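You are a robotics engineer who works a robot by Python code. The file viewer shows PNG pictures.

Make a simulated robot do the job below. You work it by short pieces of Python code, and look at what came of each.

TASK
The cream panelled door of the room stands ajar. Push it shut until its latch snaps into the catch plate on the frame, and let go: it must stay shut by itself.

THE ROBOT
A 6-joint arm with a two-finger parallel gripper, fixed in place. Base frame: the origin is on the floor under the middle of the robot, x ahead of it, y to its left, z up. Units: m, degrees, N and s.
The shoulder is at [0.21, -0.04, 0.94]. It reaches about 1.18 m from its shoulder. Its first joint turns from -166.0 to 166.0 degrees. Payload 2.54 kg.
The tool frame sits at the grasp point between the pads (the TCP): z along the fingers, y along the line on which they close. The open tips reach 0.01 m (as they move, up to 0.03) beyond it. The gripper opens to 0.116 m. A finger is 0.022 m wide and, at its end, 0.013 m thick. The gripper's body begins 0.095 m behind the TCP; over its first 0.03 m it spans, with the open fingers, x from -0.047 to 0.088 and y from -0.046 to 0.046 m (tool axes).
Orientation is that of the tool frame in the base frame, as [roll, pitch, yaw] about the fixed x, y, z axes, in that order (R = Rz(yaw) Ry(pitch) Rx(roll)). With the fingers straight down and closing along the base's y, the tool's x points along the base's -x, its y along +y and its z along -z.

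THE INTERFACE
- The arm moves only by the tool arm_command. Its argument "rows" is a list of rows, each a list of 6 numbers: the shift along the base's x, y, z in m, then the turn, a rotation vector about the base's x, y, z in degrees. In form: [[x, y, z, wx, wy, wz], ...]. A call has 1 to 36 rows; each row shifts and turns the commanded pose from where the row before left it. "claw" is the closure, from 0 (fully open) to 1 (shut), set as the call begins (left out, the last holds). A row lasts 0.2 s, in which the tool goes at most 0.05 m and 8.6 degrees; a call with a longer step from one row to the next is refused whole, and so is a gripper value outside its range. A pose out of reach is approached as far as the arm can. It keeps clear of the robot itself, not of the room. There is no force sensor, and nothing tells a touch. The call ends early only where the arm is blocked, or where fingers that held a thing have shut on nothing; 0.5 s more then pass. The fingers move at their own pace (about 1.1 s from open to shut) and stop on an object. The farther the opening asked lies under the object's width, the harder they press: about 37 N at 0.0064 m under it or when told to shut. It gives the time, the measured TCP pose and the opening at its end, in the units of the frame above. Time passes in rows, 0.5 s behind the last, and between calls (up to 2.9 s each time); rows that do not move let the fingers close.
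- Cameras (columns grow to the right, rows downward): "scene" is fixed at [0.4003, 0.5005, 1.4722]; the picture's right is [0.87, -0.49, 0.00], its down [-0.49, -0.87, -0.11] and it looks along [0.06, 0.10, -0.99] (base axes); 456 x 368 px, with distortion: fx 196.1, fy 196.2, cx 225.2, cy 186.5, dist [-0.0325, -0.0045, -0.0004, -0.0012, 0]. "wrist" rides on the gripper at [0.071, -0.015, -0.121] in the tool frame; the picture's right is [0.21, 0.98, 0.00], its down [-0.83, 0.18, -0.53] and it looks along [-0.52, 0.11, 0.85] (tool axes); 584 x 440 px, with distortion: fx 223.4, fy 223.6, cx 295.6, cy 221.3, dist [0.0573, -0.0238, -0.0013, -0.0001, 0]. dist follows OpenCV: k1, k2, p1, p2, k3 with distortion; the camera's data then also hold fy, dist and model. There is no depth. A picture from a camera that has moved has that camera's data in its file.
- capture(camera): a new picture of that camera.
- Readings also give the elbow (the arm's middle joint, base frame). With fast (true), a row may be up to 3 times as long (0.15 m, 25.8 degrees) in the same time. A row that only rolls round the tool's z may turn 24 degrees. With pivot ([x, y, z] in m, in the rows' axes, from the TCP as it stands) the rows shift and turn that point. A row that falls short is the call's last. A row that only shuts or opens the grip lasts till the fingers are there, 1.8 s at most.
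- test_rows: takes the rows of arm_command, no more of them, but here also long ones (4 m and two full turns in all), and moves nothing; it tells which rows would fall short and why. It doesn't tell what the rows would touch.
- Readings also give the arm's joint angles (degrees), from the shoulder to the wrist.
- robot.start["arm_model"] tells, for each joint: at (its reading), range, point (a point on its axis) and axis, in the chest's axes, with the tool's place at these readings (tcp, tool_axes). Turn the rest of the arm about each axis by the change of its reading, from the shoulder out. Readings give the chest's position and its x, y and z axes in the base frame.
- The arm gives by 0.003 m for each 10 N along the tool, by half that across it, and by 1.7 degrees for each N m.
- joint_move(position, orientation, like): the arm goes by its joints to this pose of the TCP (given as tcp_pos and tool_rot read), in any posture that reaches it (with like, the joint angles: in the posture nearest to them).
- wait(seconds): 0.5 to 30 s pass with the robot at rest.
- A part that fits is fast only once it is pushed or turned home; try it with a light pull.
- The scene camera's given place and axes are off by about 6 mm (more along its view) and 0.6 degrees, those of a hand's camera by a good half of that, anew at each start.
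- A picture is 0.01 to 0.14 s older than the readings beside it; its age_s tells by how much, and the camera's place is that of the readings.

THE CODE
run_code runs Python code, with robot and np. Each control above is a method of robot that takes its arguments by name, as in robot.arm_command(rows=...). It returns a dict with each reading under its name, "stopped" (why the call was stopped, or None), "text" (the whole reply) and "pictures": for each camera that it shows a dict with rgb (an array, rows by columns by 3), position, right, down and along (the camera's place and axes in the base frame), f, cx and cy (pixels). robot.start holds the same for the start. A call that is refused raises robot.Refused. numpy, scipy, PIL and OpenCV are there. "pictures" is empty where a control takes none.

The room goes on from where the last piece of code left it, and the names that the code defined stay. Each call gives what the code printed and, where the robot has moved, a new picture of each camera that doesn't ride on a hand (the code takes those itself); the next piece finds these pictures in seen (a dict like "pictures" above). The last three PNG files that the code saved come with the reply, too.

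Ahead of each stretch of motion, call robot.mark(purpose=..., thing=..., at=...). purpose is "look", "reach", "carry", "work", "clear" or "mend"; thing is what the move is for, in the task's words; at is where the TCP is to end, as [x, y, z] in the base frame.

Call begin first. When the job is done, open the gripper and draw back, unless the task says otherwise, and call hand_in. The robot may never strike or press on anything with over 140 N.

Request:
begin()

```text
The code runs in /workdir/runs/start0.
time_s: 0.0
tcp_pos: [0.2792, 0.4506, 1.1907]
tool_rot: [179.8, 0.0, -179.8]
opening: 0.1159
joint angles: [-82.0, 0.3, 0.0, 82.5, 0.0, 89.9, 82.0]
elbow: [0.21, -0.0399, 1.3872]
chest position: [0.2101, 0.0005, 0.9388]
chest axes: [[1.0, 0.0004, -0.0005], [-0.0004, 1.0, -0.0008], [0.0005, 0.0008, 1.0]]
at 0 s; pictures: scene
```

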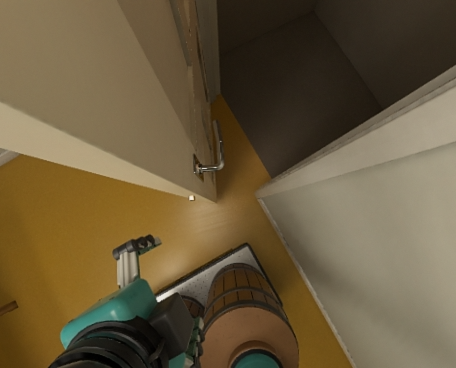

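```python
from PIL import Image
import pprint
s=robot.start
pprint.pprint({k:v for k,v in s.items() if k!='pictures'})
for k,p in s['pictures'].items(): print(k,{a:b for a,b in p.items() if a!='rgb'})
def save(p,name,sc=2):
    im=Image.fromarray(np.asarray(p['rgb']).astype(np.uint8)); im=im.resize((im.width*sc,im.height*sc),Image.LANCZOS); im.save(name)
S0=robot.capture(camera='scene')['pictures']['scene']
W0=robot.capture(camera='wrist')['pictures']['wrist']
print({a:b for a,b in W0.items() if a!='rgb'})
save(S0,'s0.png',3); save(W0,'w0.png',2)
```

```text
{'arm_model': {'at': [-82.03, 0.28, 0.0, 82.51, 0.03, 89.87, 81.97],
               'axis': [[0.0005, 0.0008, -1.0],
                        [0.0, 0.0, 0.0],
                        [0.0, 0.0, 0.0],
                        [0.0, 0.0, 0.0],
                        [0.1387, 0.9903, 0.0008],
                        [-0.9903, 0.1387, 0.0002],
                        [0.0002, 0.0031, -1.0]],
               'point': [[-0.0004, -0.0406, -0.1592],
                         [-0.0005, -0.0407, 0.0008],
                         [-0.0004, -0.0402, 0.1343],
                         [-0.0004, -0.0389, 0.446],
                         [0.0539, 0.3487, 0.4978],
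                         [0.0678, 0.4477, 0.4978],
                         [0.0678, 0.4479, 0.4328]],
               'range': [[-164.0, 164.0],
                         [-52.0, 84.0],
                         [0.0, 0.0],
                         [28.0, 167.0],
                         [-164.0, 164.0],
                         [-115.0, 115.0],
                         [-172.0, 172.0]],
               'slides': [False, False, False, False, False, False, False],
               'tcp': [0.0678, 0.4485, 0.2528],
               'tool_axes': [[-1.0, -0.0009, -0.0002],
                             [-0.0009, 1.0, 0.0031],
                             [0.0002, 0.0031, -1.0]]},
 'chest axes': [[1.0, 0.0004, -0.0005],
                [-0.0004, 1.0, -0.0008],
                [0.0005, 0.0008, 1.0]],
 'chest position': [0.2101, 0.0005, 0.9388],
 'elbow': [0.21, -0.0399, 1.3872],
 'joint angles': [-82.0, 0.3, 0.0, 82.5, 0.0, 89.9, 82.0],
 'opening': 0.1159,
 'stopped': None,
 'tcp_pos': [0.2792, 0.4506, 1.1907],
 'text': 'time_s: 0.0\n'
         'tcp_pos: [0.2792, 0.4506, 1.1907]\n'
         'tool_rot: [179.8, 0.0, -179.8]\n'
         'opening: 0.1159\n'
         'joint angles: [-82.0, 0.3, 0.0, 82.5, 0.0, 89.9, 82.0]\n'
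         'elbow: [0.21, -0.0399, 1.3872]\n'
         'chest position: [0.2101, 0.0005, 0.9388]\n'
         'chest axes: [[1.0, 0.0004, -0.0005], [-0.0004, 1.0, -0.0008], '
         '[0.0005, 0.0008, 1.0]]',
 'time_s': 0.0,
 'tool_rot': [179.8, 0.0, -179.8]}
scene {'position': array([0.4003, 0.5005, 1.4722]), 'right': array([ 0.8717, -0.49  ,  0.    ]), 'down': array([-0.4868, -0.8661, -0.1136]), 'along': array([ 0.0556,  0.099 , -0.9935]), 'f': 196.1, 'cx': 225.2, 'cy': 186.5, 'fy': 196.2, 'dist': array([-0.0325, -0.0045, -0.0004, -0.0012,  0.    ]), 'model': 'radial', 'age_s': 0.128}
wrist {'position': array([0.2082, 0.4343, 1.3118]), 'right': array([-2.154e-01,  9.765e-01,  7.000e-04]), 'down': array([0.8259, 0.1819, 0.5337]), 'along': array([ 0.521 ,  0.1156, -0.8457]), 'f': 223.4, 'cx': 295.6, 'cy': 221.3, 'fy': 223.6, 'dist': array([ 0.0573, -0.0238, -0.0013, -0.0001,  0.    ]), 'model': 'radial', 'age_s': 0.125}
{'position': array([0.2082, 0.4343, 1.3118]), 'right': array([-2.154e-01,  9.765e-01,  7.000e-04]), 'down': array([0.8259, 0.1819, 0.5337]), 'along': array([ 0.521 ,  0.1156, -0.8457]), 'f': 223.4, 'cx': 295.6, 'cy': 221.3, 'fy': 223.6, 'dist': array([ 0.0573, -0.0238, -0.0013, -0.0001,  0.    ]), 'model': 'radial', 'age_s': 0.125}
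at 0 s; pictures: s0.png, w0.png
```

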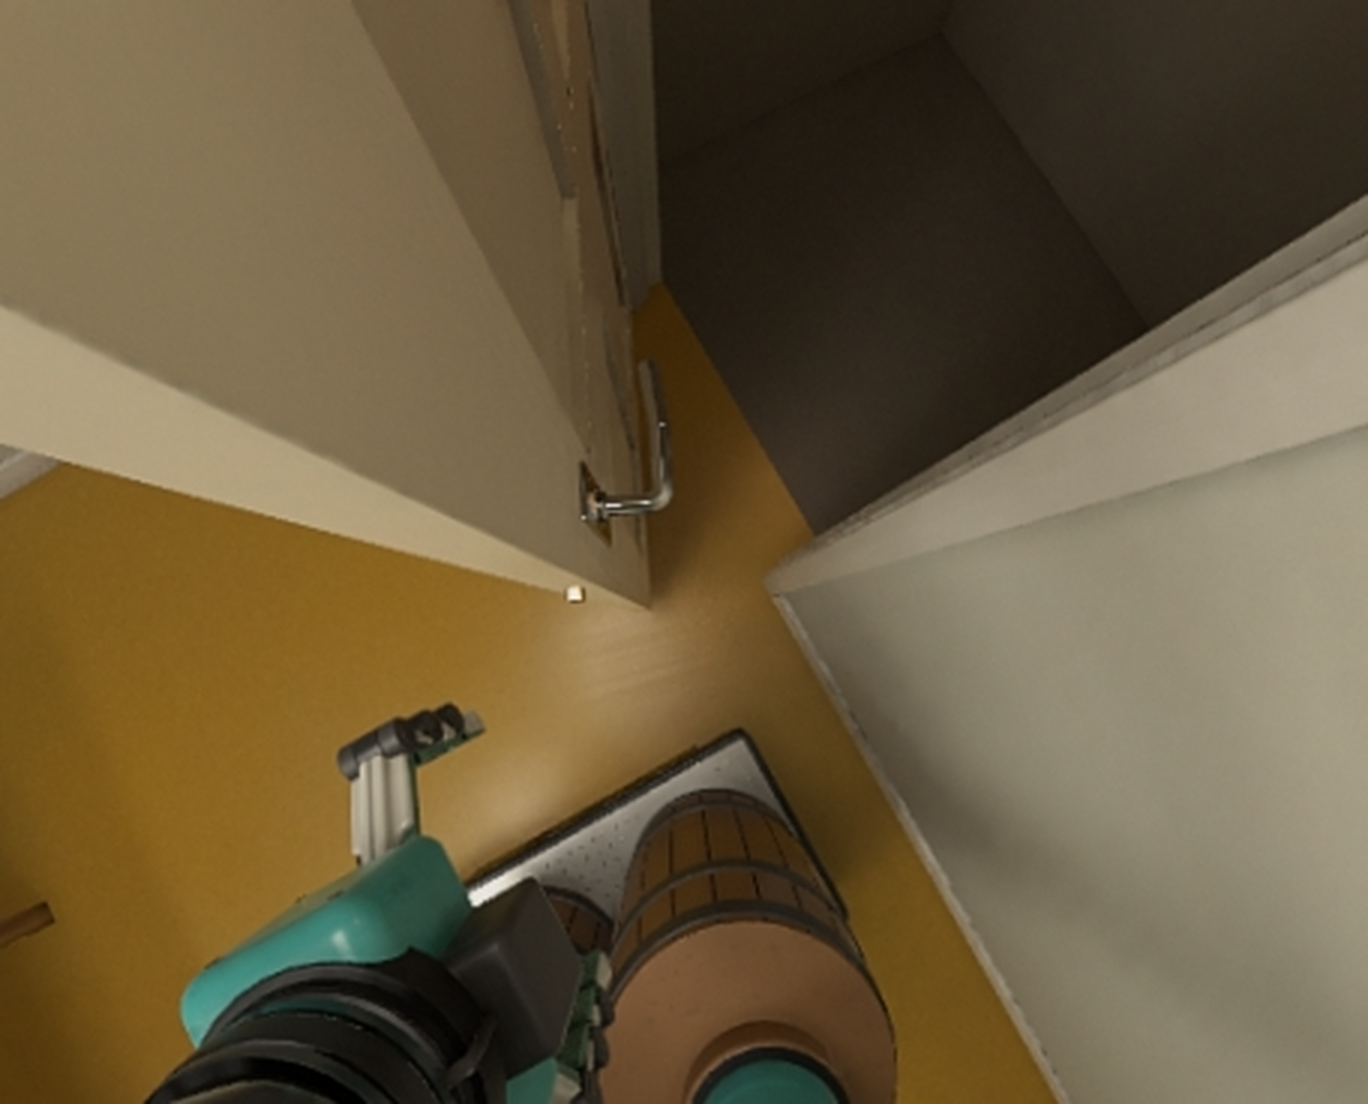

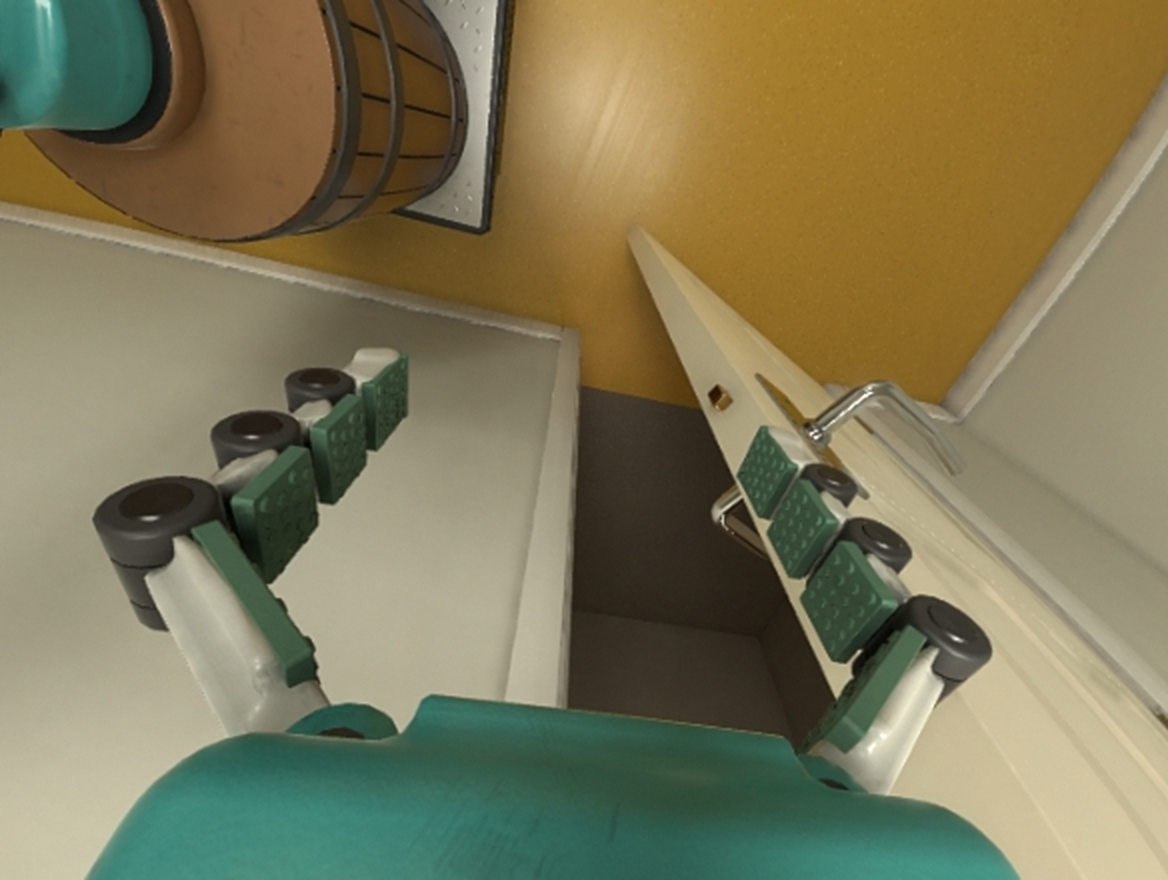

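```python
import cv2
np.set_printoptions(precision=4,suppress=True)
def Kof(p): return np.array([[p['f'],0,p['cx']],[0,p['fy'],p['cy']],[0,0,1]])
def ray(p,u,v):
    x=cv2.undistortPointsIter(np.array([[[u,v]]],float),Kof(p),np.array(p['dist']),None,None,(3,100,1e-9))[0,0]
    d=x[0]*p['right']+x[1]*p['down']+p['along']; return d/np.linalg.norm(d)
def atz(p,u,v,z=0):
    d=ray(p,u,v); return p['position']+d*(z-p['position'][2])/d[2]
def proj(p,X):
    X=np.atleast_2d(X)-p['position']; C=np.c_[X@p['right'],X@p['down'],X@p['along']]
    return cv2.projectPoints(C,np.zeros(3),np.zeros(3),Kof(p),np.array(p['dist']))[0][:,0]
def tri(*obs):
    A=np.zeros((3,3));b=np.zeros(3)
    for p,u,v in obs:
        d=ray(p,u,v);M=np.eye(3)-np.outer(d,d);A+=M;b+=M@p['position']
    X=np.linalg.solve(A,b)
    return X,[np.linalg.norm(np.cross(X-p['position'],ray(p,u,v))) for p,u,v in obs]
f3=lambda u,v:((u+.5)/3-.5,(v+.5)/3-.5)
f2=lambda u,v:((u+.5)/2-.5,(v+.5)/2-.5)
for n,uv in dict(doorfree=(650,607),doorhinge=(632,312),jambfar=(662,283),thresh=(815,535),casing=(765,580),casing2=(775,597),skirt=(1060,1100),basecorner=(742,730),wallL=(60,463),wallL2=(0,497)).items(): print(n,atz(S0,*f3(*uv)))
for n,uv in dict(doorfree1=(627,236),doorfree2=(638,226),casing=(578,330),casing2=(563,326),thresh=(582,386),thresh2=(700,407),skirt=(0,203),corner=(945,405),wall2=(1168,70),basecorner=(488,232)).items(): print('w',n,atz(W0,*f2(*uv)))
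print('latch',tri((S0,*f3(574,594)),(W0,*f2(718,398))))
print('handle far elbow',tri((S0,*f3(664,500)),(W0,*f2(718,513))))
def crop(p,box,name,sc=6):
    im=Image.fromarray(np.asarray(p['rgb']).astype(np.uint8)).crop(box); im.resize((im.width*sc,im.height*sc),Image.BICUBIC).save(name)
crop(W0,(300,100,520,300),'c1.png',5)
crop(S0,(150,60,300,220),'c2.png',7)
```

```text
doorfree [0.3676 0.5779 0.    ]
doorhinge [0.7055 1.2853 0.    ]
jambfar [0.8158 1.3189 0.    ]
thresh [0.8208 0.5318 0.    ]
casing [0.6522 0.4954 0.    ]
casing2 [0.6525 0.4462 0.    ]
skirt [ 0.6487 -0.9452  0.    ]
basecorner [0.4179 0.2049 0.    ]
wallL [-0.8311  1.6872  0.    ]
wallL2 [-1.0242  1.6912  0.    ]
w doorfree1 [0.3606 0.5651 0.    ]
w doorfree2 [0.3317 0.5873 0.    ]
w casing [0.636  0.4878 0.    ]
w casing2 [0.6339 0.442  0.    ]
w thresh [0.8117 0.5366 0.    ]
w thresh2 [0.8027 0.9316 0.    ]
w skirt [ 0.6376 -1.0151  0.    ]
w corner [0.6317 1.6934 0.    ]
w wall2 [-0.238   1.6761  0.    ]
w basecorner [0.4317 0.2038 0.    ]
latch (array([0.341 , 0.565 , 0.9957]), [np.float64(0.00011277358517833569), np.float64(0.00011277358517817682)])
handle far elbow (array([0.4398, 0.5957, 1.0131]), [np.float64(0.002634178006595666), np.float64(0.0026341780065955106)])
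at 0 s; pictures: c1.png, c2.png
```

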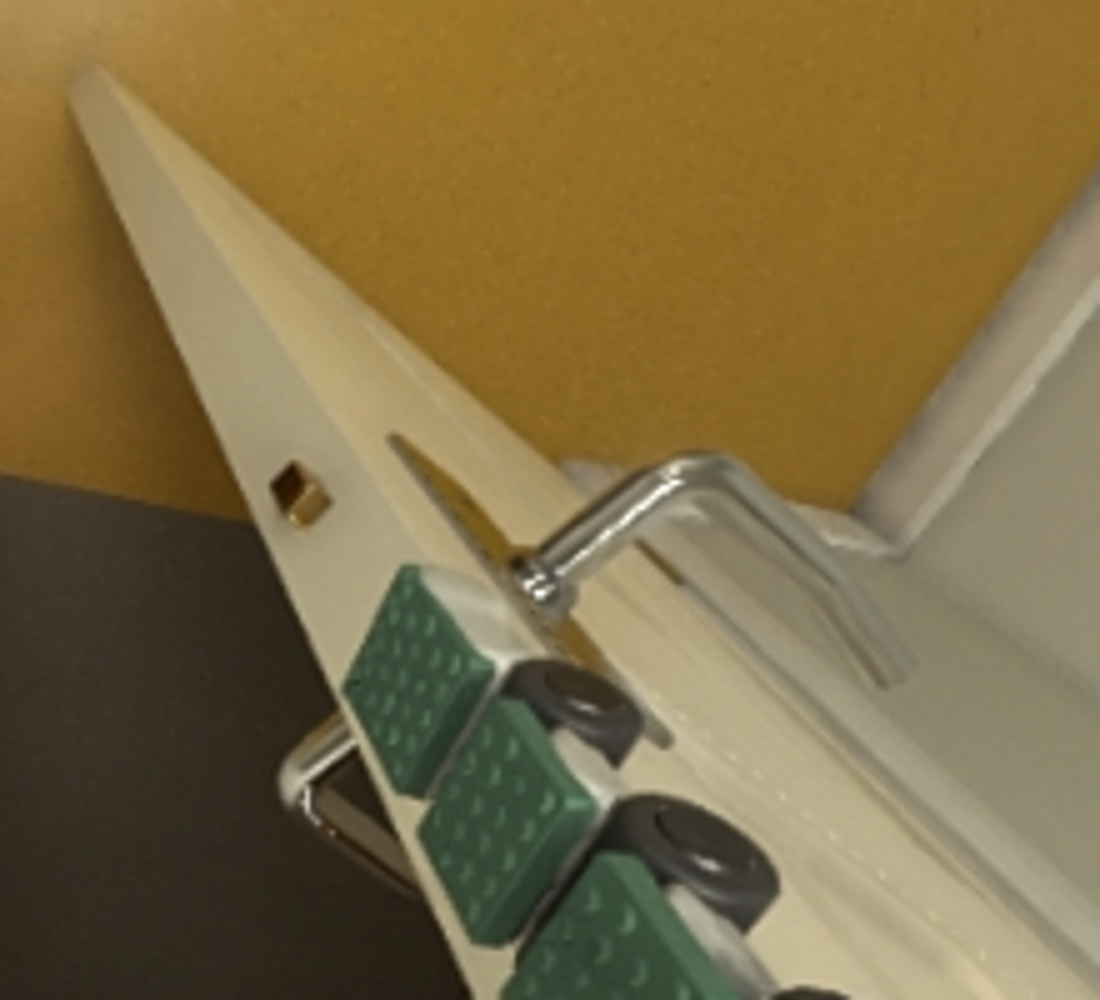

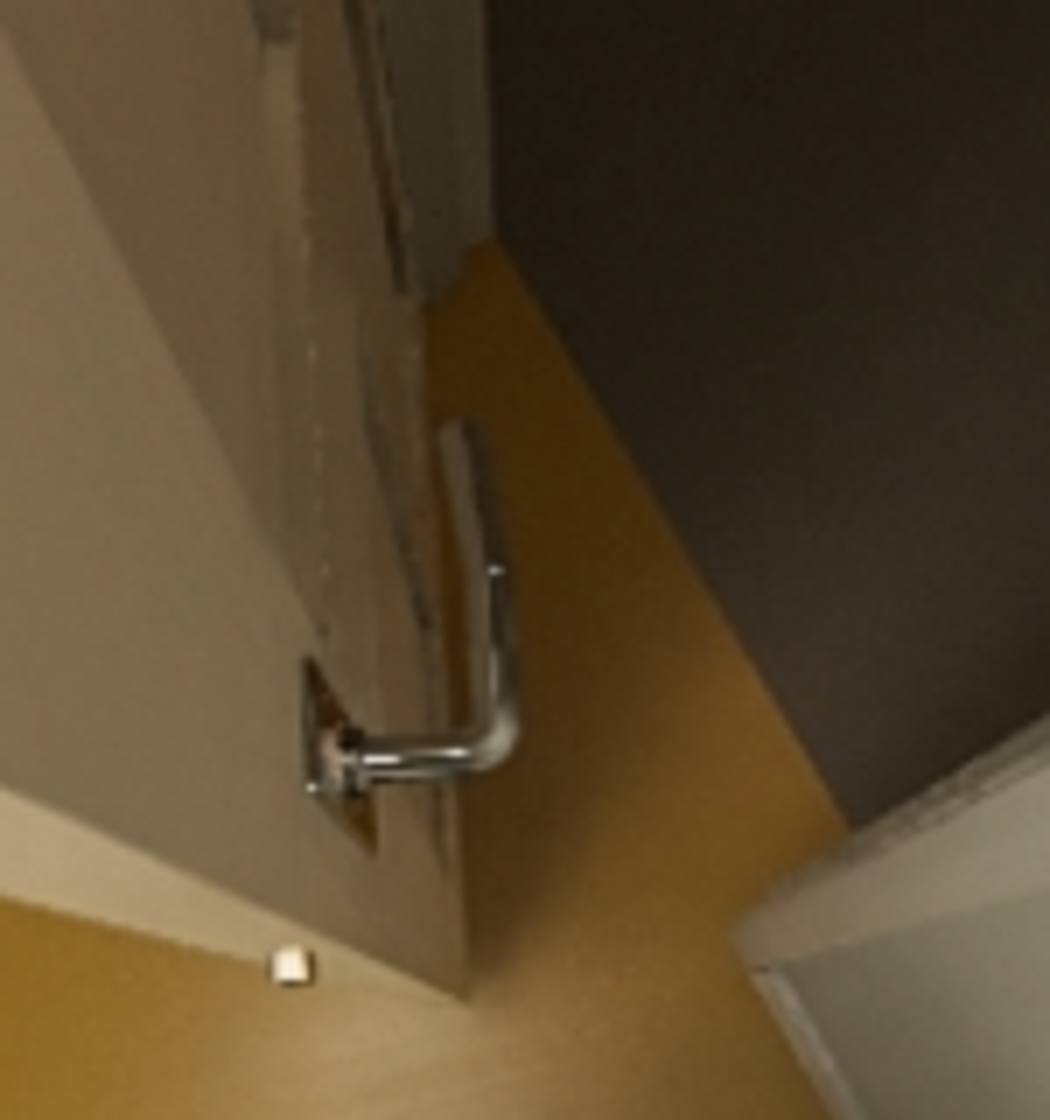

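```python
def onplane(p,u,v,P,n):
    d=ray(p,u,v); return p['position']+d*((np.array(P)-p['position'])@n)/(d@n)
# near face bottom edge from the wrist picture
g=lambda u,v:(300+(u+.5)/5-.5,100+(v+.5)/5-.5)
a=atz(W0,*g(95,62),0.008); b=atz(W0,*g(557,468),0.008); print(a,b,np.degrees(np.arctan2(*(b-a)[:2])))
# vertical edges: bearings from both cameras
def bearing(p,pts):
    return [np.degrees(np.arctan2(*ray(p,*q)[[1,0]])) for q in pts]
def cross2(p,a1,q,a2):
    d1=np.array([np.cos(np.radians(a1)),np.sin(np.radians(a1))]);d2=np.array([np.cos(np.radians(a2)),np.sin(np.radians(a2))])
    t=np.linalg.solve(np.c_[d1,-d2],(q['position']-p['position'])[:2]); return p['position'][:2]+t[0]*d1
b1=bearing(S0,[f3(0,303),f3(300,446),f3(600,585)]); b2=bearing(W0,[f2(835,697),g(340,700),g(200,390)]); print(b1,b2,cross2(S0,b1[0],W0,b2[0]))
b1=bearing(S0,[f3(0,444),f3(300,525),f3(550,589)]); b2=bearing(W0,[g(440,555),g(300,355)]); print(b1,b2,cross2(S0,b1[0],W0,b2[0]))
for n,sp,wp in [('jamb far edge',[f3(1368,193),f3(1150,330)],[f2(568,705),f2(577,480)]),('casing inner',[f3(1368,257),f3(1100,400)],[f2(557,705),f2(573,480)]),('casing outer',[f3(1368,422),f3(1100,503)],[f2(503,695),f2(540,480)])]:
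    b1=bearing(S0,sp);b2=bearing(W0,wp);print(n,b1,b2,cross2(S0,b1[0],W0,b2[0]))
th=np.radians(24.5); t=np.array([np.sin(th),np.cos(th),0]); n=np.array([np.cos(th),-np.sin(th),0]); E=np.array([0.33,0.585,0])
for nm,q in dict(platetop=g(668,745),platebot=g(392,437),spindle=g(535,595),panel1=f2(1060,860),panel2=f2(980,720),panel3=f2(1140,850)).items():
    X=onplane(W0,*q,E,n); print(nm,X,(X-E)@t)
for nm,q in dict(panel=f3(352,0),panel2=f3(500,305),platetop=f3(583,462),platetop2=f3(583,522)).items():
    X=onplane(S0,*q,E+0.04*n,n); print(nm,X,(X-E)@t)
crop(W0,(420,240,584,440),'c1.png',5)
crop(W0,(220,140,340,370),'c2.png',5)
crop(S0,(250,50,456,220),'c3.png',6)
```

```text
[0.3278 0.5846 0.008 ] [0.6506 1.2792 0.008 ] 24.93090831795444
[np.float64(125.46979622531519), np.float64(125.16379126302496), np.float64(121.67180448279606)] [np.float64(40.39109919371479), np.float64(40.4904476147138), np.float64(40.490117226961736)] [0.3572 0.561 ]
[np.float64(135.87182035476678), np.float64(135.62325087726865), np.float64(133.77914529744595)] [np.float64(52.06311858527728), np.float64(52.124076313167315)] [0.3203 0.5781]
jamb far edge [np.float64(2.1804161608146595), np.float64(2.408674624844961)] [np.float64(9.542139365737365), np.float64(9.379810480767745)] [0.6611 0.5104]
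casing inner [np.float64(-1.7445004103935362), np.float64(-1.4335131953478268)] [np.float64(8.188052346473008), np.float64(8.533312731839064)] [0.6215 0.4938]
casing outer [np.float64(-13.28544051080308), np.float64(-13.234058500892939)] [np.float64(1.4422737981348284), np.float64(1.6527869673630033)] [0.6351 0.445 ]
platetop [0.3728 0.679  1.0495] 0.10324632764380379
platebot [0.3558 0.6417 0.88  ] 0.062333122747824946
spindle [0.3672 0.6666 0.978 ] 0.08970736009228691
panel1 [0.3275 0.5794 1.2716] -0.006122977552098669
panel2 [0.3319 0.5893 1.2342] 0.004698236188660208
panel3 [0.3678 0.6678 1.2552] 0.09103513803184905
panel [0.405  0.6531 1.3648] 0.09308543033565717
panel2 [0.4015 0.6454 1.2539] 0.08456768759912828
platetop [0.3996 0.6412 1.0465] 0.08001211390085669
platetop2 [0.3792 0.5965 1.0669] 0.030919453178456357
at 0 s; pictures: c1.png, c2.png, c3.png
```

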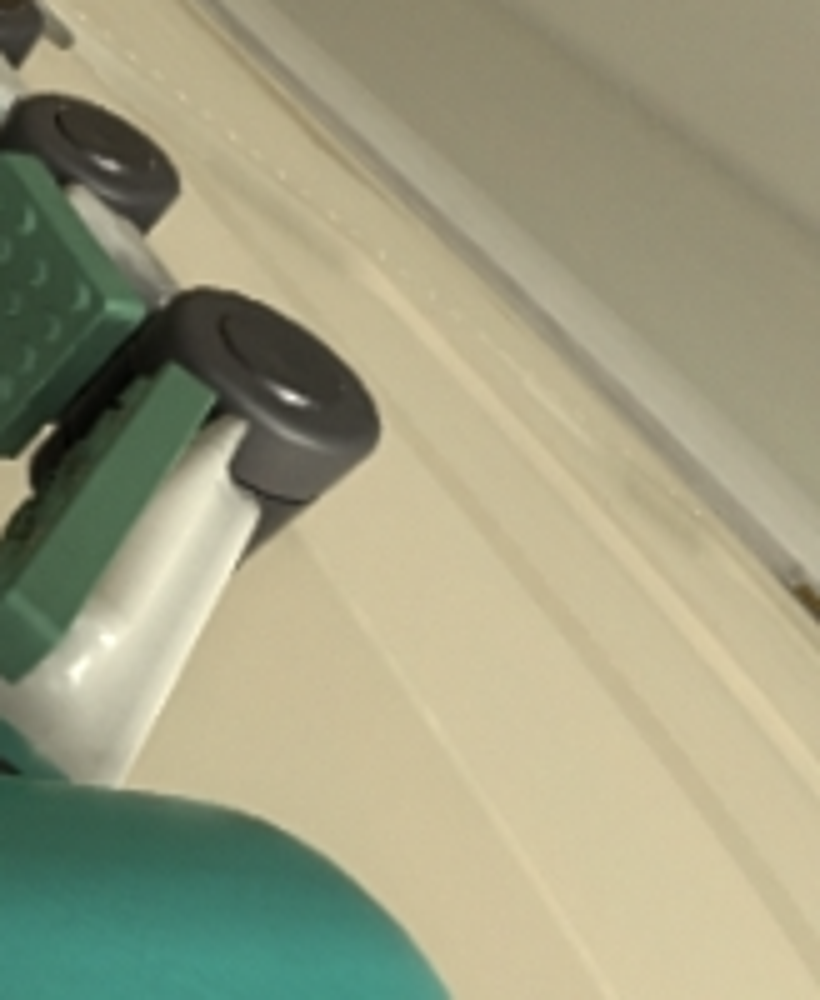

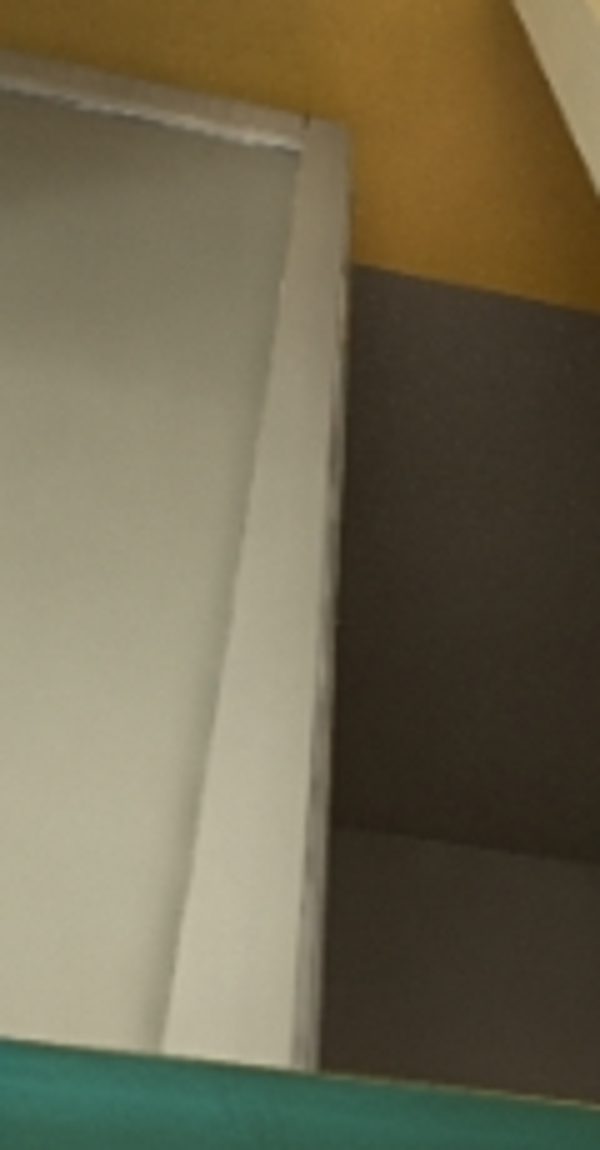

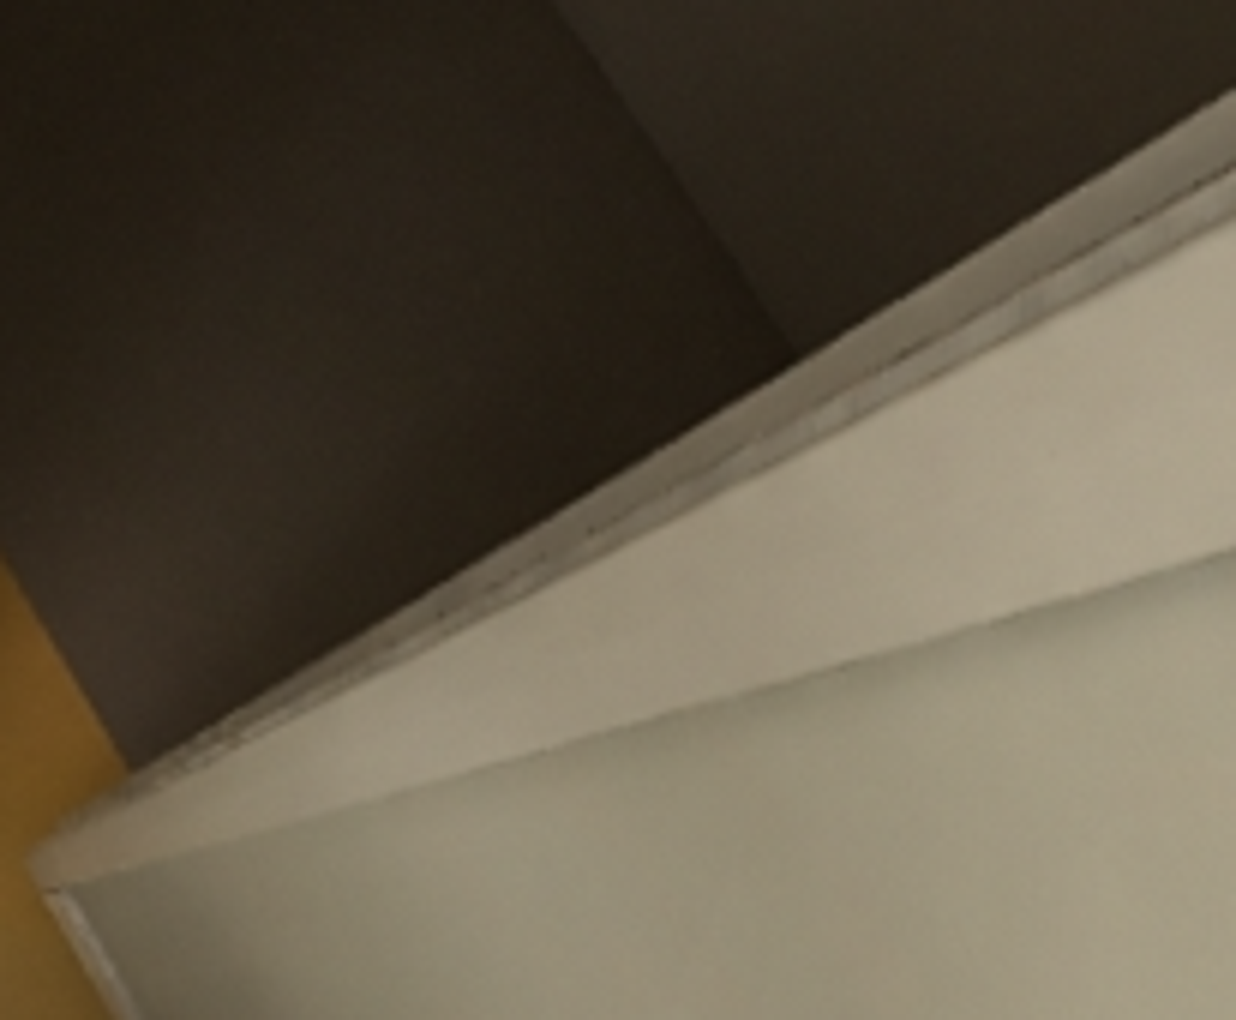

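```python
from scipy.spatial.transform import Rotation as Rot
p0=np.array(s['tcp_pos']); R0=Rot.from_euler('xyz',s['tool_rot'],degrees=True)
R1=Rot.from_matrix(np.array([[0,-1,0],[0,0,-1],[1,0,0]]).T)
p1=np.array([0.280,0.636,1.15])
rv=(R1*R0.inv()).as_rotvec(degrees=True); print(rv,np.linalg.norm(rv))
w=np.array([.35,.7]+[1]*13+[.7,.35]); u=np.r_[0,np.cumsum(w)]/w.sum()
P=[p0+(p1-p0)*k+np.array([-0.025,0,0])*np.sin(np.pi*k) for k in u]
rows=[list(P[i+1]-P[i])+list(rv*(u[i+1]-u[i])) for i in range(len(w))]
E=np.array([0.322,0.58,0])
def ddoor(X):
    a=(X-E)@t; b=(X-E)@n
    return np.hypot(max(-a,0,a-0.8),max(-b,0,b-0.04))
for i,k in enumerate(u):
    R=Rot.from_rotvec(rv*k,degrees=True)*R0
    o=0.09 if i<7 else 0.03
    pts=[[x,y,z] for x in(-.015,.015) for y in(-o,o) for z in(-0.05,0.03)]+[[x,y,z] for x in(-.05,.1) for y in(-.05,.05) for z in(-0.095,-0.2,-0.29)]
    print(i,P[i],'wrist',P[i]+R.apply([0,0,-.245]),round(min(ddoor(P[i]+R.apply(q)) for q in pts),3))
print(robot.test_rows(rows=rows+[[0.12,-0.04,0,0,0,0],[0.12,-0.025,0,0,0,0],[0.14,-0.008,0,0,0,0]])['text'])
```

```text
[-69.2817 -69.524   69.0403] 120.00040306570682
0 [0.2792 0.4506 1.1907] wrist [0.2792 0.4497 1.4357] 0.048
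1 [0.2774 0.4549 1.1898] wrist [0.2704 0.4608 1.4346] 0.047
2 [0.2738 0.4635 1.1879] wrist [0.2524 0.4823 1.4312] 0.047
3 [0.269  0.4758 1.1852] wrist [0.226  0.5113 1.4237] 0.044
4 [0.2645 0.488  1.1825] wrist [0.1993 0.5381 1.4133] 0.048
5 [0.2608 0.5003 1.1798] wrist [0.1729 0.5624 1.3999] 0.06
6 [0.2578 0.5126 1.1771] wrist [0.1474 0.5838 1.3839] 0.065
7 [0.2557 0.5249 1.1744] wrist [0.1234 0.6024 1.3655] 0.058
8 [0.2547 0.5372 1.1717] wrist [0.1014 0.6178 1.3449] 0.053
9 [0.2548 0.5494 1.169 ] wrist [0.0818 0.6302 1.3226] 0.048
10 [0.2559 0.5617 1.1663] wrist [0.0651 0.6394 1.2989] 0.041
11 [0.258  0.574  1.1636] wrist [0.0515 0.6456 1.2743] 0.028
12 [0.2611 0.5863 1.1609] wrist [0.0412 0.6488 1.249 ] 0.021
13 [0.265  0.5986 1.1582] wrist [0.0344 0.6492 1.2237] 0.025
14 [0.2695 0.6108 1.1555] wrist [0.0311 0.6471 1.1986] 0.022
15 [0.2745 0.6231 1.1528] wrist [0.0313 0.6427 1.1743] 0.025
16 [0.2782 0.6317 1.1509] wrist [0.0334 0.6384 1.1579] 0.027
17 [0.28  0.636 1.15 ] wrist [0.035 0.636 1.15 ] 0.028
would fall short: row 9, 10, 11, 12, 13 (row 9: joint 5 at its end (1 is at the shoulder); short by 0.006 m and 4.0 degrees; another posture of the arm reaches the last pose)
at 0 s; pictures: scene
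```

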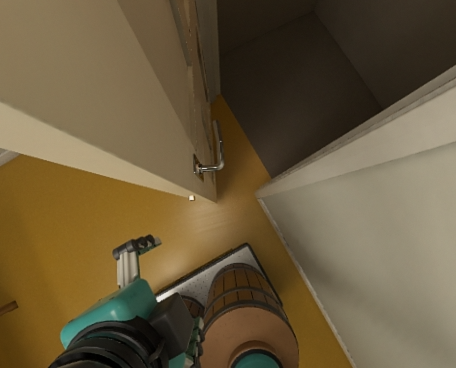

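```python
def Rk(k):
    Ra=Rot.from_euler('y',-90*k,degrees=True)*R0*Rot.from_euler('z',-90*k,degrees=True)
    Rend=Rot.from_euler('y',-90,degrees=True)*R0*Rot.from_euler('z',-90,degrees=True)
    return Rot.from_rotvec((R1*Rend.inv()).as_rotvec()*k)*Ra
print((R1*(Rot.from_euler('y',-90,degrees=True)*R0*Rot.from_euler('z',-90,degrees=True)).inv()).as_rotvec(degrees=True))
Rs=[Rk(k) for k in u]
rows=[[float(x) for x in list(P[i+1]-P[i])+list((Rs[i+1]*Rs[i].inv()).as_rotvec(degrees=True))] for i in range(len(w))]
print(np.linalg.norm(np.array(rows)[:,3:],axis=1).max())
for i,k in enumerate(u):
    R=Rs[i]
    o=0.09 if i<7 else 0.03
    pts=[[x,y,z] for x in(-.015,.015) for y in(-o,o) for z in(-0.05,0.03)]+[[x,y,z] for x in(-.05,.1) for y in(-.05,.05) for z in(-0.095,-0.2,-0.29)]
    print(i,'wrist',P[i]+R.apply([0,0,-.245]),round(min(ddoor(P[i]+R.apply(q)) for q in pts),3))
print(robot.test_rows(rows=rows+[[0.12,-0.04,0,0,0,0],[0.12,-0.025,0,0,0,0],[0.14,-0.008,0,0,0,0]])['text'])
```

```text
[ 0.2    -0.0003 -0.2   ]
8.431182340354075
0 wrist [0.2792 0.4497 1.4357] 0.048
1 wrist [0.2685 0.454  1.4346] 0.047
2 wrist [0.2471 0.4626 1.4314] 0.047
3 wrist [0.2171 0.4748 1.4246] 0.053
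4 wrist [0.1881 0.4871 1.4152] 0.062
5 wrist [0.1606 0.4994 1.4034] 0.071
6 wrist [0.1349 0.5116 1.3891] 0.079
7 wrist [0.1115 0.524  1.3725] 0.058
8 wrist [0.0907 0.5363 1.3537] 0.055
9 wrist [0.0727 0.5486 1.333 ] 0.046
10 wrist [0.0578 0.561  1.3105] 0.033
11 wrist [0.0461 0.5733 1.2865] 0.023
12 wrist [0.0376 0.5857 1.2611] 0.021
13 wrist [0.0322 0.5981 1.2347] 0.022
14 wrist [0.0301 0.6105 1.2074] 0.02
15 wrist [0.031  0.623  1.1795] 0.024
16 wrist [0.0333 0.6317 1.1599] 0.026
17 wrist [0.035 0.636 1.15 ] 0.028
every row is in reach
at 0 s; pictures: scene
```

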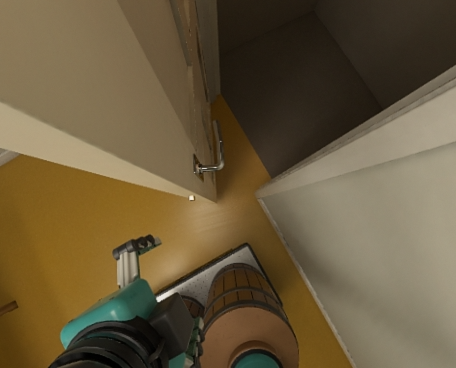

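```python
robot.mark(purpose='reach',thing='cream panelled door',at=[float(x) for x in p1])
r=robot.arm_command(rows=rows,claw=1)
print(r['text'],r['stopped'],list(r['pictures']))
cmd=p1.copy()
W1=robot.capture(camera='wrist')['pictures']['wrist']; S1=robot.capture(camera='scene')['pictures']['scene']
save(S1,'s1.png',3); save(W1,'w1.png',2)
```

```text
time_s: 4.6
tcp_pos: [0.2789, 0.637, 1.15]
tool_rot: [-90.0, 0.2, -90.0]
opening: 0.0001
joint angles: [-104.6, 32.2, 0.0, 114.5, -90.0, 104.7, 0.2]
elbow: [0.1513, 0.1889, 1.3168]
joints allow a turn about the tool's z of: [170.0, -170.0]
chest position: [0.2098, 0.0016, 0.9392]
chest axes: [[1.0, 0.0, -0.0003], [0.0, 1.0, -0.0016], [0.0003, 0.0016, 1.0]] None []
at 5 s; pictures: scene, s1.png, w1.png
```

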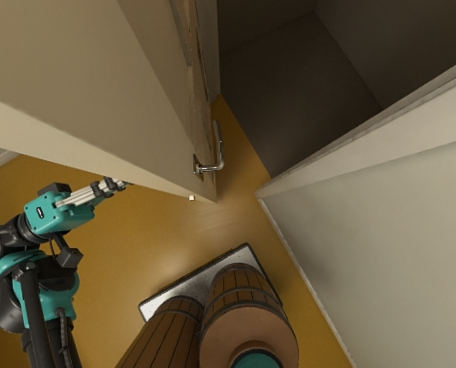

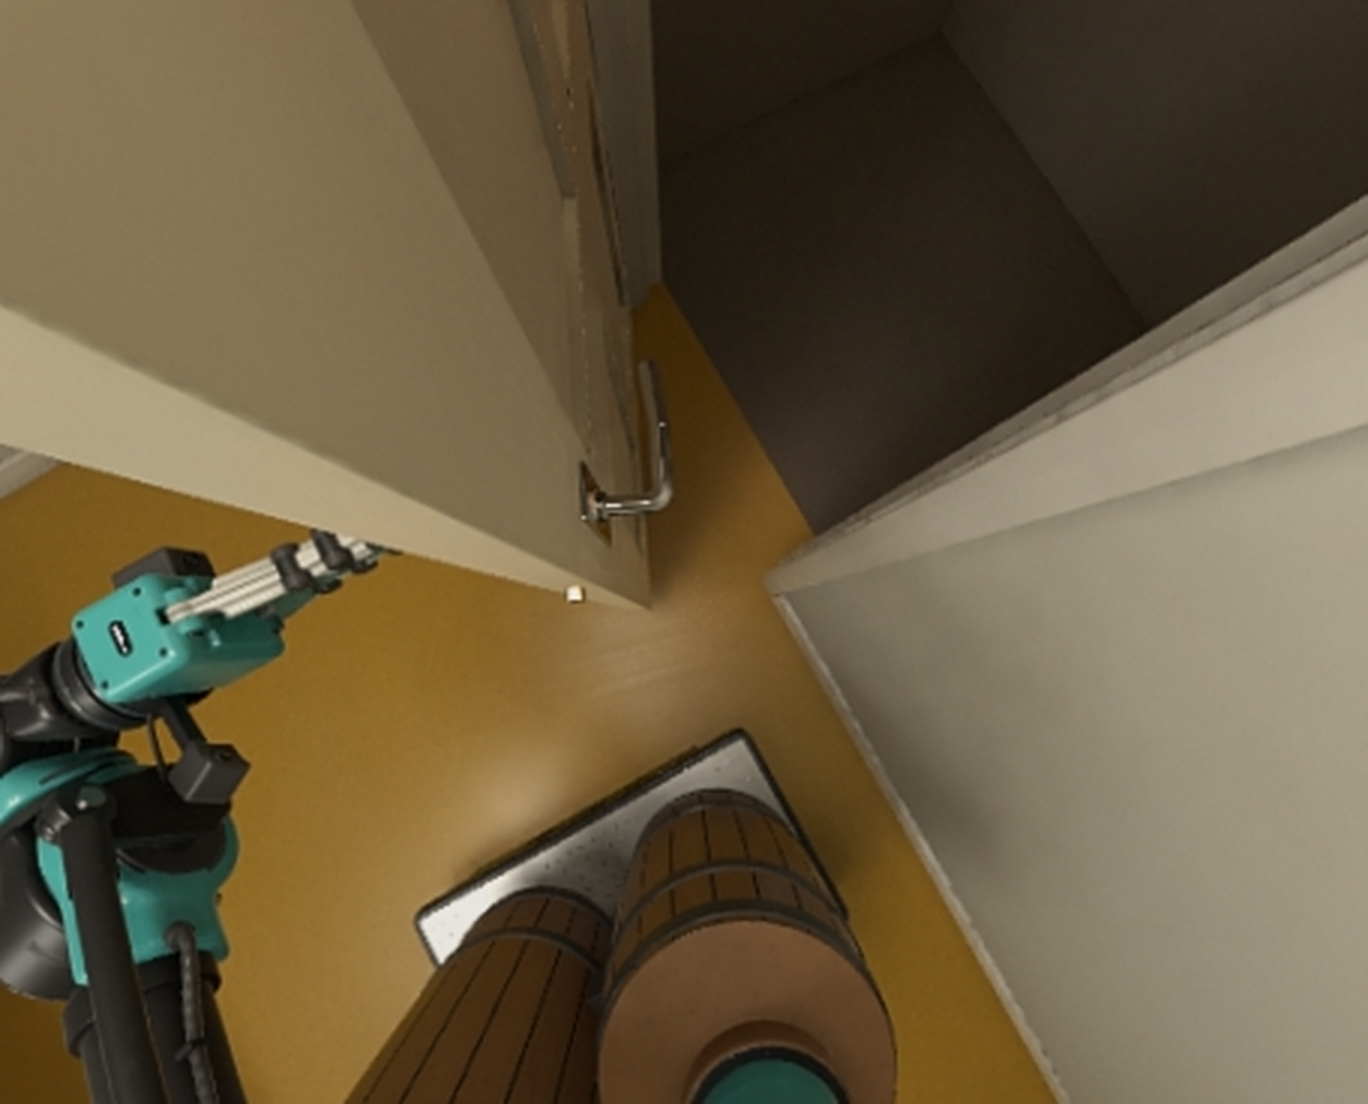

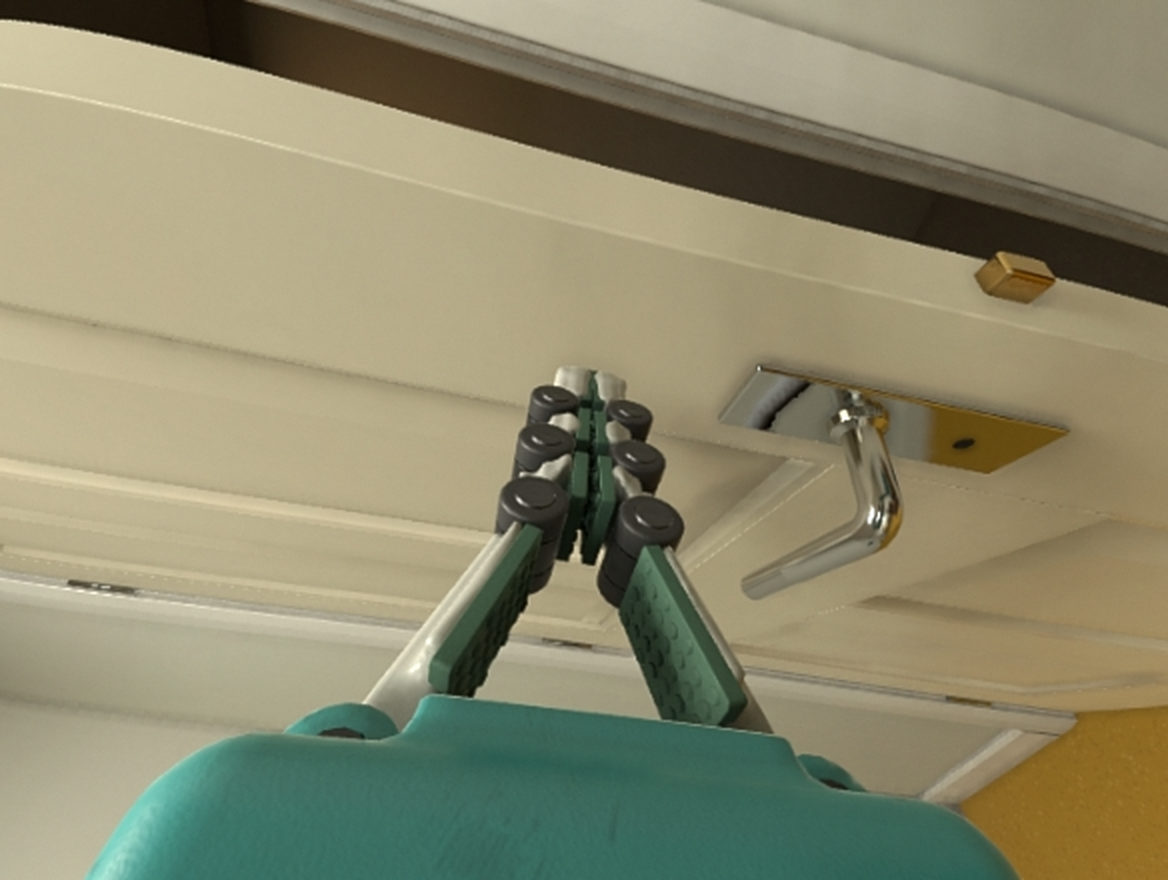

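```python
print({a:b for a,b in W1.items() if a!='rgb'})
print('tip',onplane(W1,*f2(593,370),[0,0.637-0.011,0],np.array([0,1,0]))-np.array(r['tcp_pos']))
print('open tip',onplane(W0,*f2(400,351),[0.2792-0.011,0,0],np.array([1,0,0]))-p0)
b=bearing(W1,[f2(200,124),f2(560,219),f2(960,313)]);print('near edge',b,cross2(W1,np.mean(b),W0,52.1),cross2(W1,np.mean(b),S0,135.9))
b=bearing(W1,[f2(240,66),f2(600,157),f2(920,243)]);print('far edge',b,cross2(W1,np.mean(b),W0,40.45),cross2(W1,np.mean(b),S0,125.5))
b=bearing(W1,[f2(100,586),f2(567,643),f2(970,700)]);print('hinge',b)
print('hinge casing foot',atz(W1,*f2(1076,715)),atz(W1,*f2(1074,733)))
print('plate corner',tri((W1,*f2(1069,431)),(W0,*g(392,437))),tri((W1,*f2(719,418)),(W0,*g(668,745))))
print('lever end',tri((W1,*f2(748,590)),(W0,*g(900,675))))
b=bearing(W1,[f2(600,38),f2(900,112)]);print('casing outer?',b)
crop(W1,(200,0,400,110),'c1.png',6)
crop(W1,(400,30,584,170),'c2.png',6)
crop(W1,(440,320,584,420),'c3.png',7)
```

```text
{'position': array([0.1592, 0.5646, 1.167 ]), 'right': array([ 0.0013, -0.2104, -0.9776]), 'down': array([-0.5345,  0.8261, -0.1785]), 'along': array([ 0.8452,  0.5228, -0.1114]), 'f': 223.4, 'cx': 295.6, 'cy': 221.3, 'fy': 223.6, 'dist': array([ 0.0573, -0.0238, -0.0013, -0.0001,  0.    ]), 'model': 'radial', 'age_s': 0.12}
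tip [ 0.0281 -0.011   0.0035]
open tip [-0.011  -0.0616 -0.0077]
near edge [np.float64(6.276904676943295), np.float64(6.662658283750757), np.float64(6.956907418977586)] [0.3246 0.5838] [0.3154 0.5828]
far edge [np.float64(0.532370031934392), np.float64(0.07118918705725943), np.float64(0.7567850303014583)] [0.3629 0.5662] [0.3535 0.5661]
hinge [np.float64(55.95944479541786), np.float64(55.95801917625583), np.float64(55.95645465524302)]
hinge casing foot [0.6566 1.3055 0.    ] [0.6355 1.3347 0.    ]
plate corner (array([0.3421, 0.6231, 0.9259]), [np.float64(0.0033755068785843918), np.float64(0.0033755068785846316)]) (array([0.3547, 0.655 , 1.0803]), [np.float64(0.0034849898105035622), np.float64(0.0034849898105038277)])
lever end (array([0.3505, 0.7654, 1.0206]), [np.float64(0.0038810878549338573), np.float64(0.0038810878549337224)])
casing outer? [np.float64(-8.875196671181122), np.float64(-9.597785505838942)]
at 5 s; pictures: c1.png, c2.png, c3.png
```

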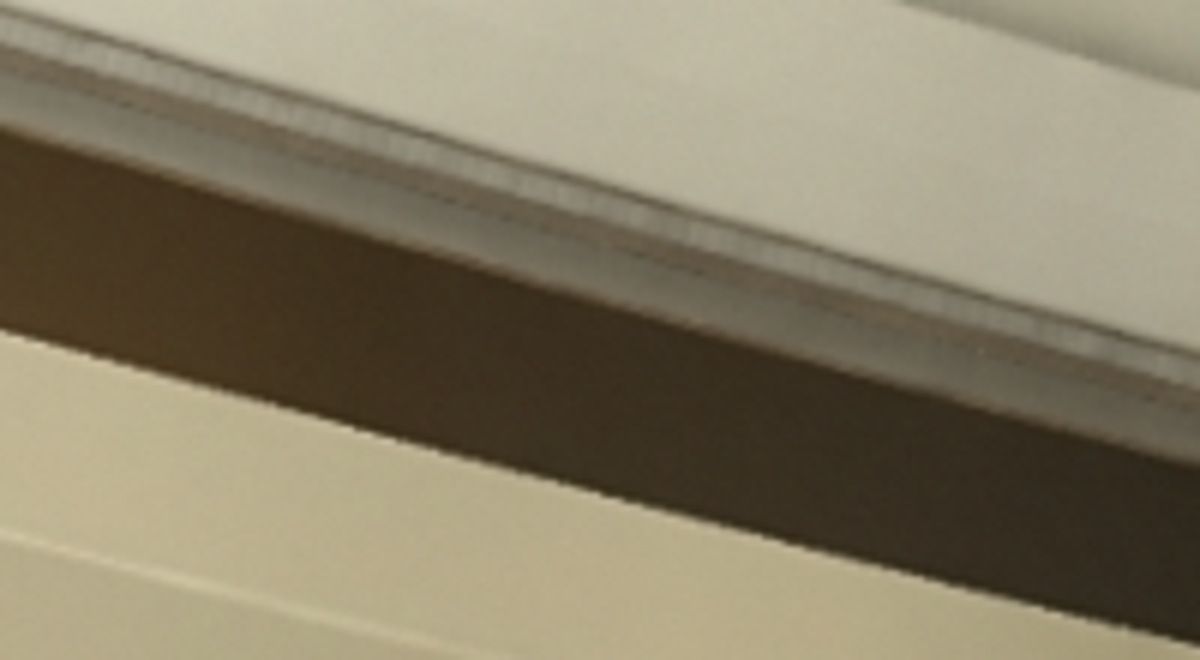

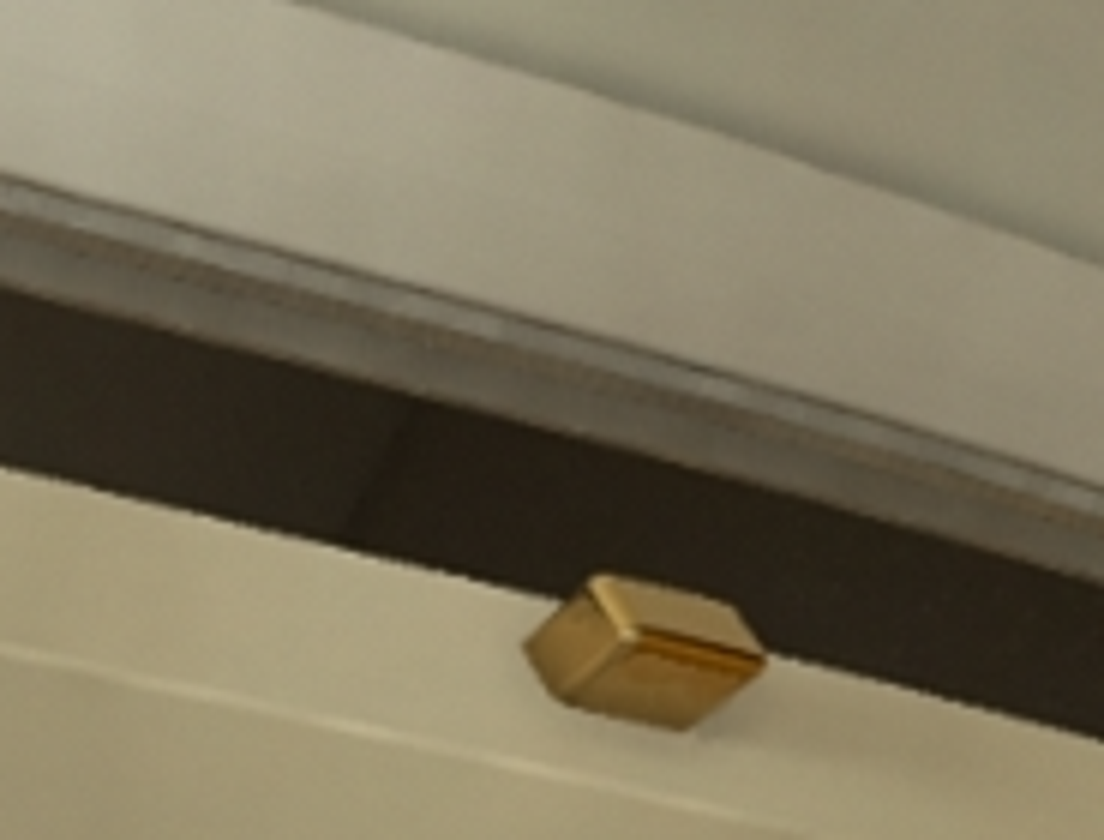

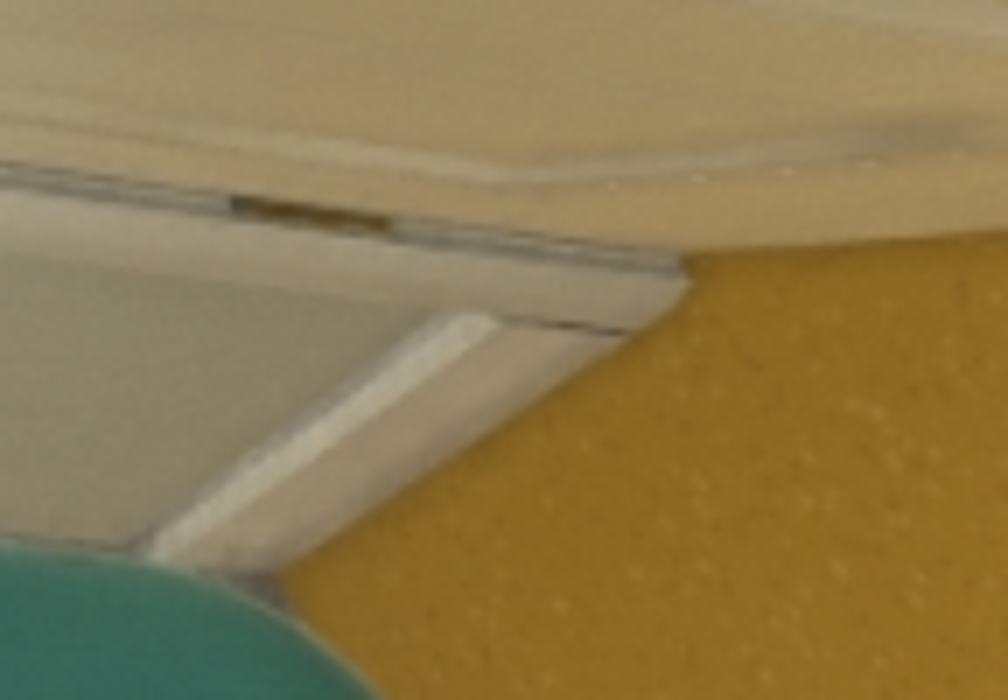

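```python
H=np.array([0.657,1.302]); RAD=0.739; TIP=0.028
def yarc(x): return H[1]-np.sqrt(RAD**2-(H[0]-x-TIP)**2)
xs=[0.288,0.299,0.309,0.318,0.328,0.341,0.358,0.378,0.400,0.423,0.446,0.469,0.492,0.514,0.535,0.554,0.570,0.584,0.595,0.604,0.611,0.616]
ys=[0.636,0.6355,0.634]+[yarc(x) for x in xs[3:]]
pts=[cmd]+[np.array([x,y,1.15]) for x,y in zip(xs,ys)]
rows=[[float(v) for v in pts[i+1]-pts[i]]+[0,0,0] for i in range(len(xs))]
print(pts[-1]); tr=robot.test_rows(rows=rows)['text']; print(tr)
if 'every row' in tr:
    robot.mark(purpose='work',thing='cream panelled door',at=[float(x) for x in pts[-1]])
    r=robot.arm_command(rows=rows); cmd=pts[-1].copy()
    print(r['text'],r['stopped'],cmd-np.array(r['tcp_pos']))
    W2=robot.capture(camera='wrist')['pictures']['wrist']; S2=robot.capture(camera='scene')['pictures']['scene']
    save(S2,'s2.png',3); save(W2,'w2.png',2)
```

```text
[0.616  0.5631 1.15  ]
every row is in reach
time_s: 9.1
tcp_pos: [0.6059, 0.563, 1.1505]
tool_rot: [-90.0, 0.3, -90.2]
opening: 0.0001
joint angles: [-75.8, 23.6, 0.0, 119.6, -89.9, 76.0, 0.2]
elbow: [0.2536, 0.1311, 1.3492]
joints allow a turn about the tool's z of: [170.0, -170.0]
chest position: [0.2093, 0.0012, 0.9391]
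chest axes: [[1.0, 0.0003, 0.0002], [-0.0003, 1.0, -0.0014], [-0.0002, 0.0014, 1.0]] None [ 0.0101  0.0001 -0.0005]
at 9 s; pictures: scene, s2.png, w2.png
```

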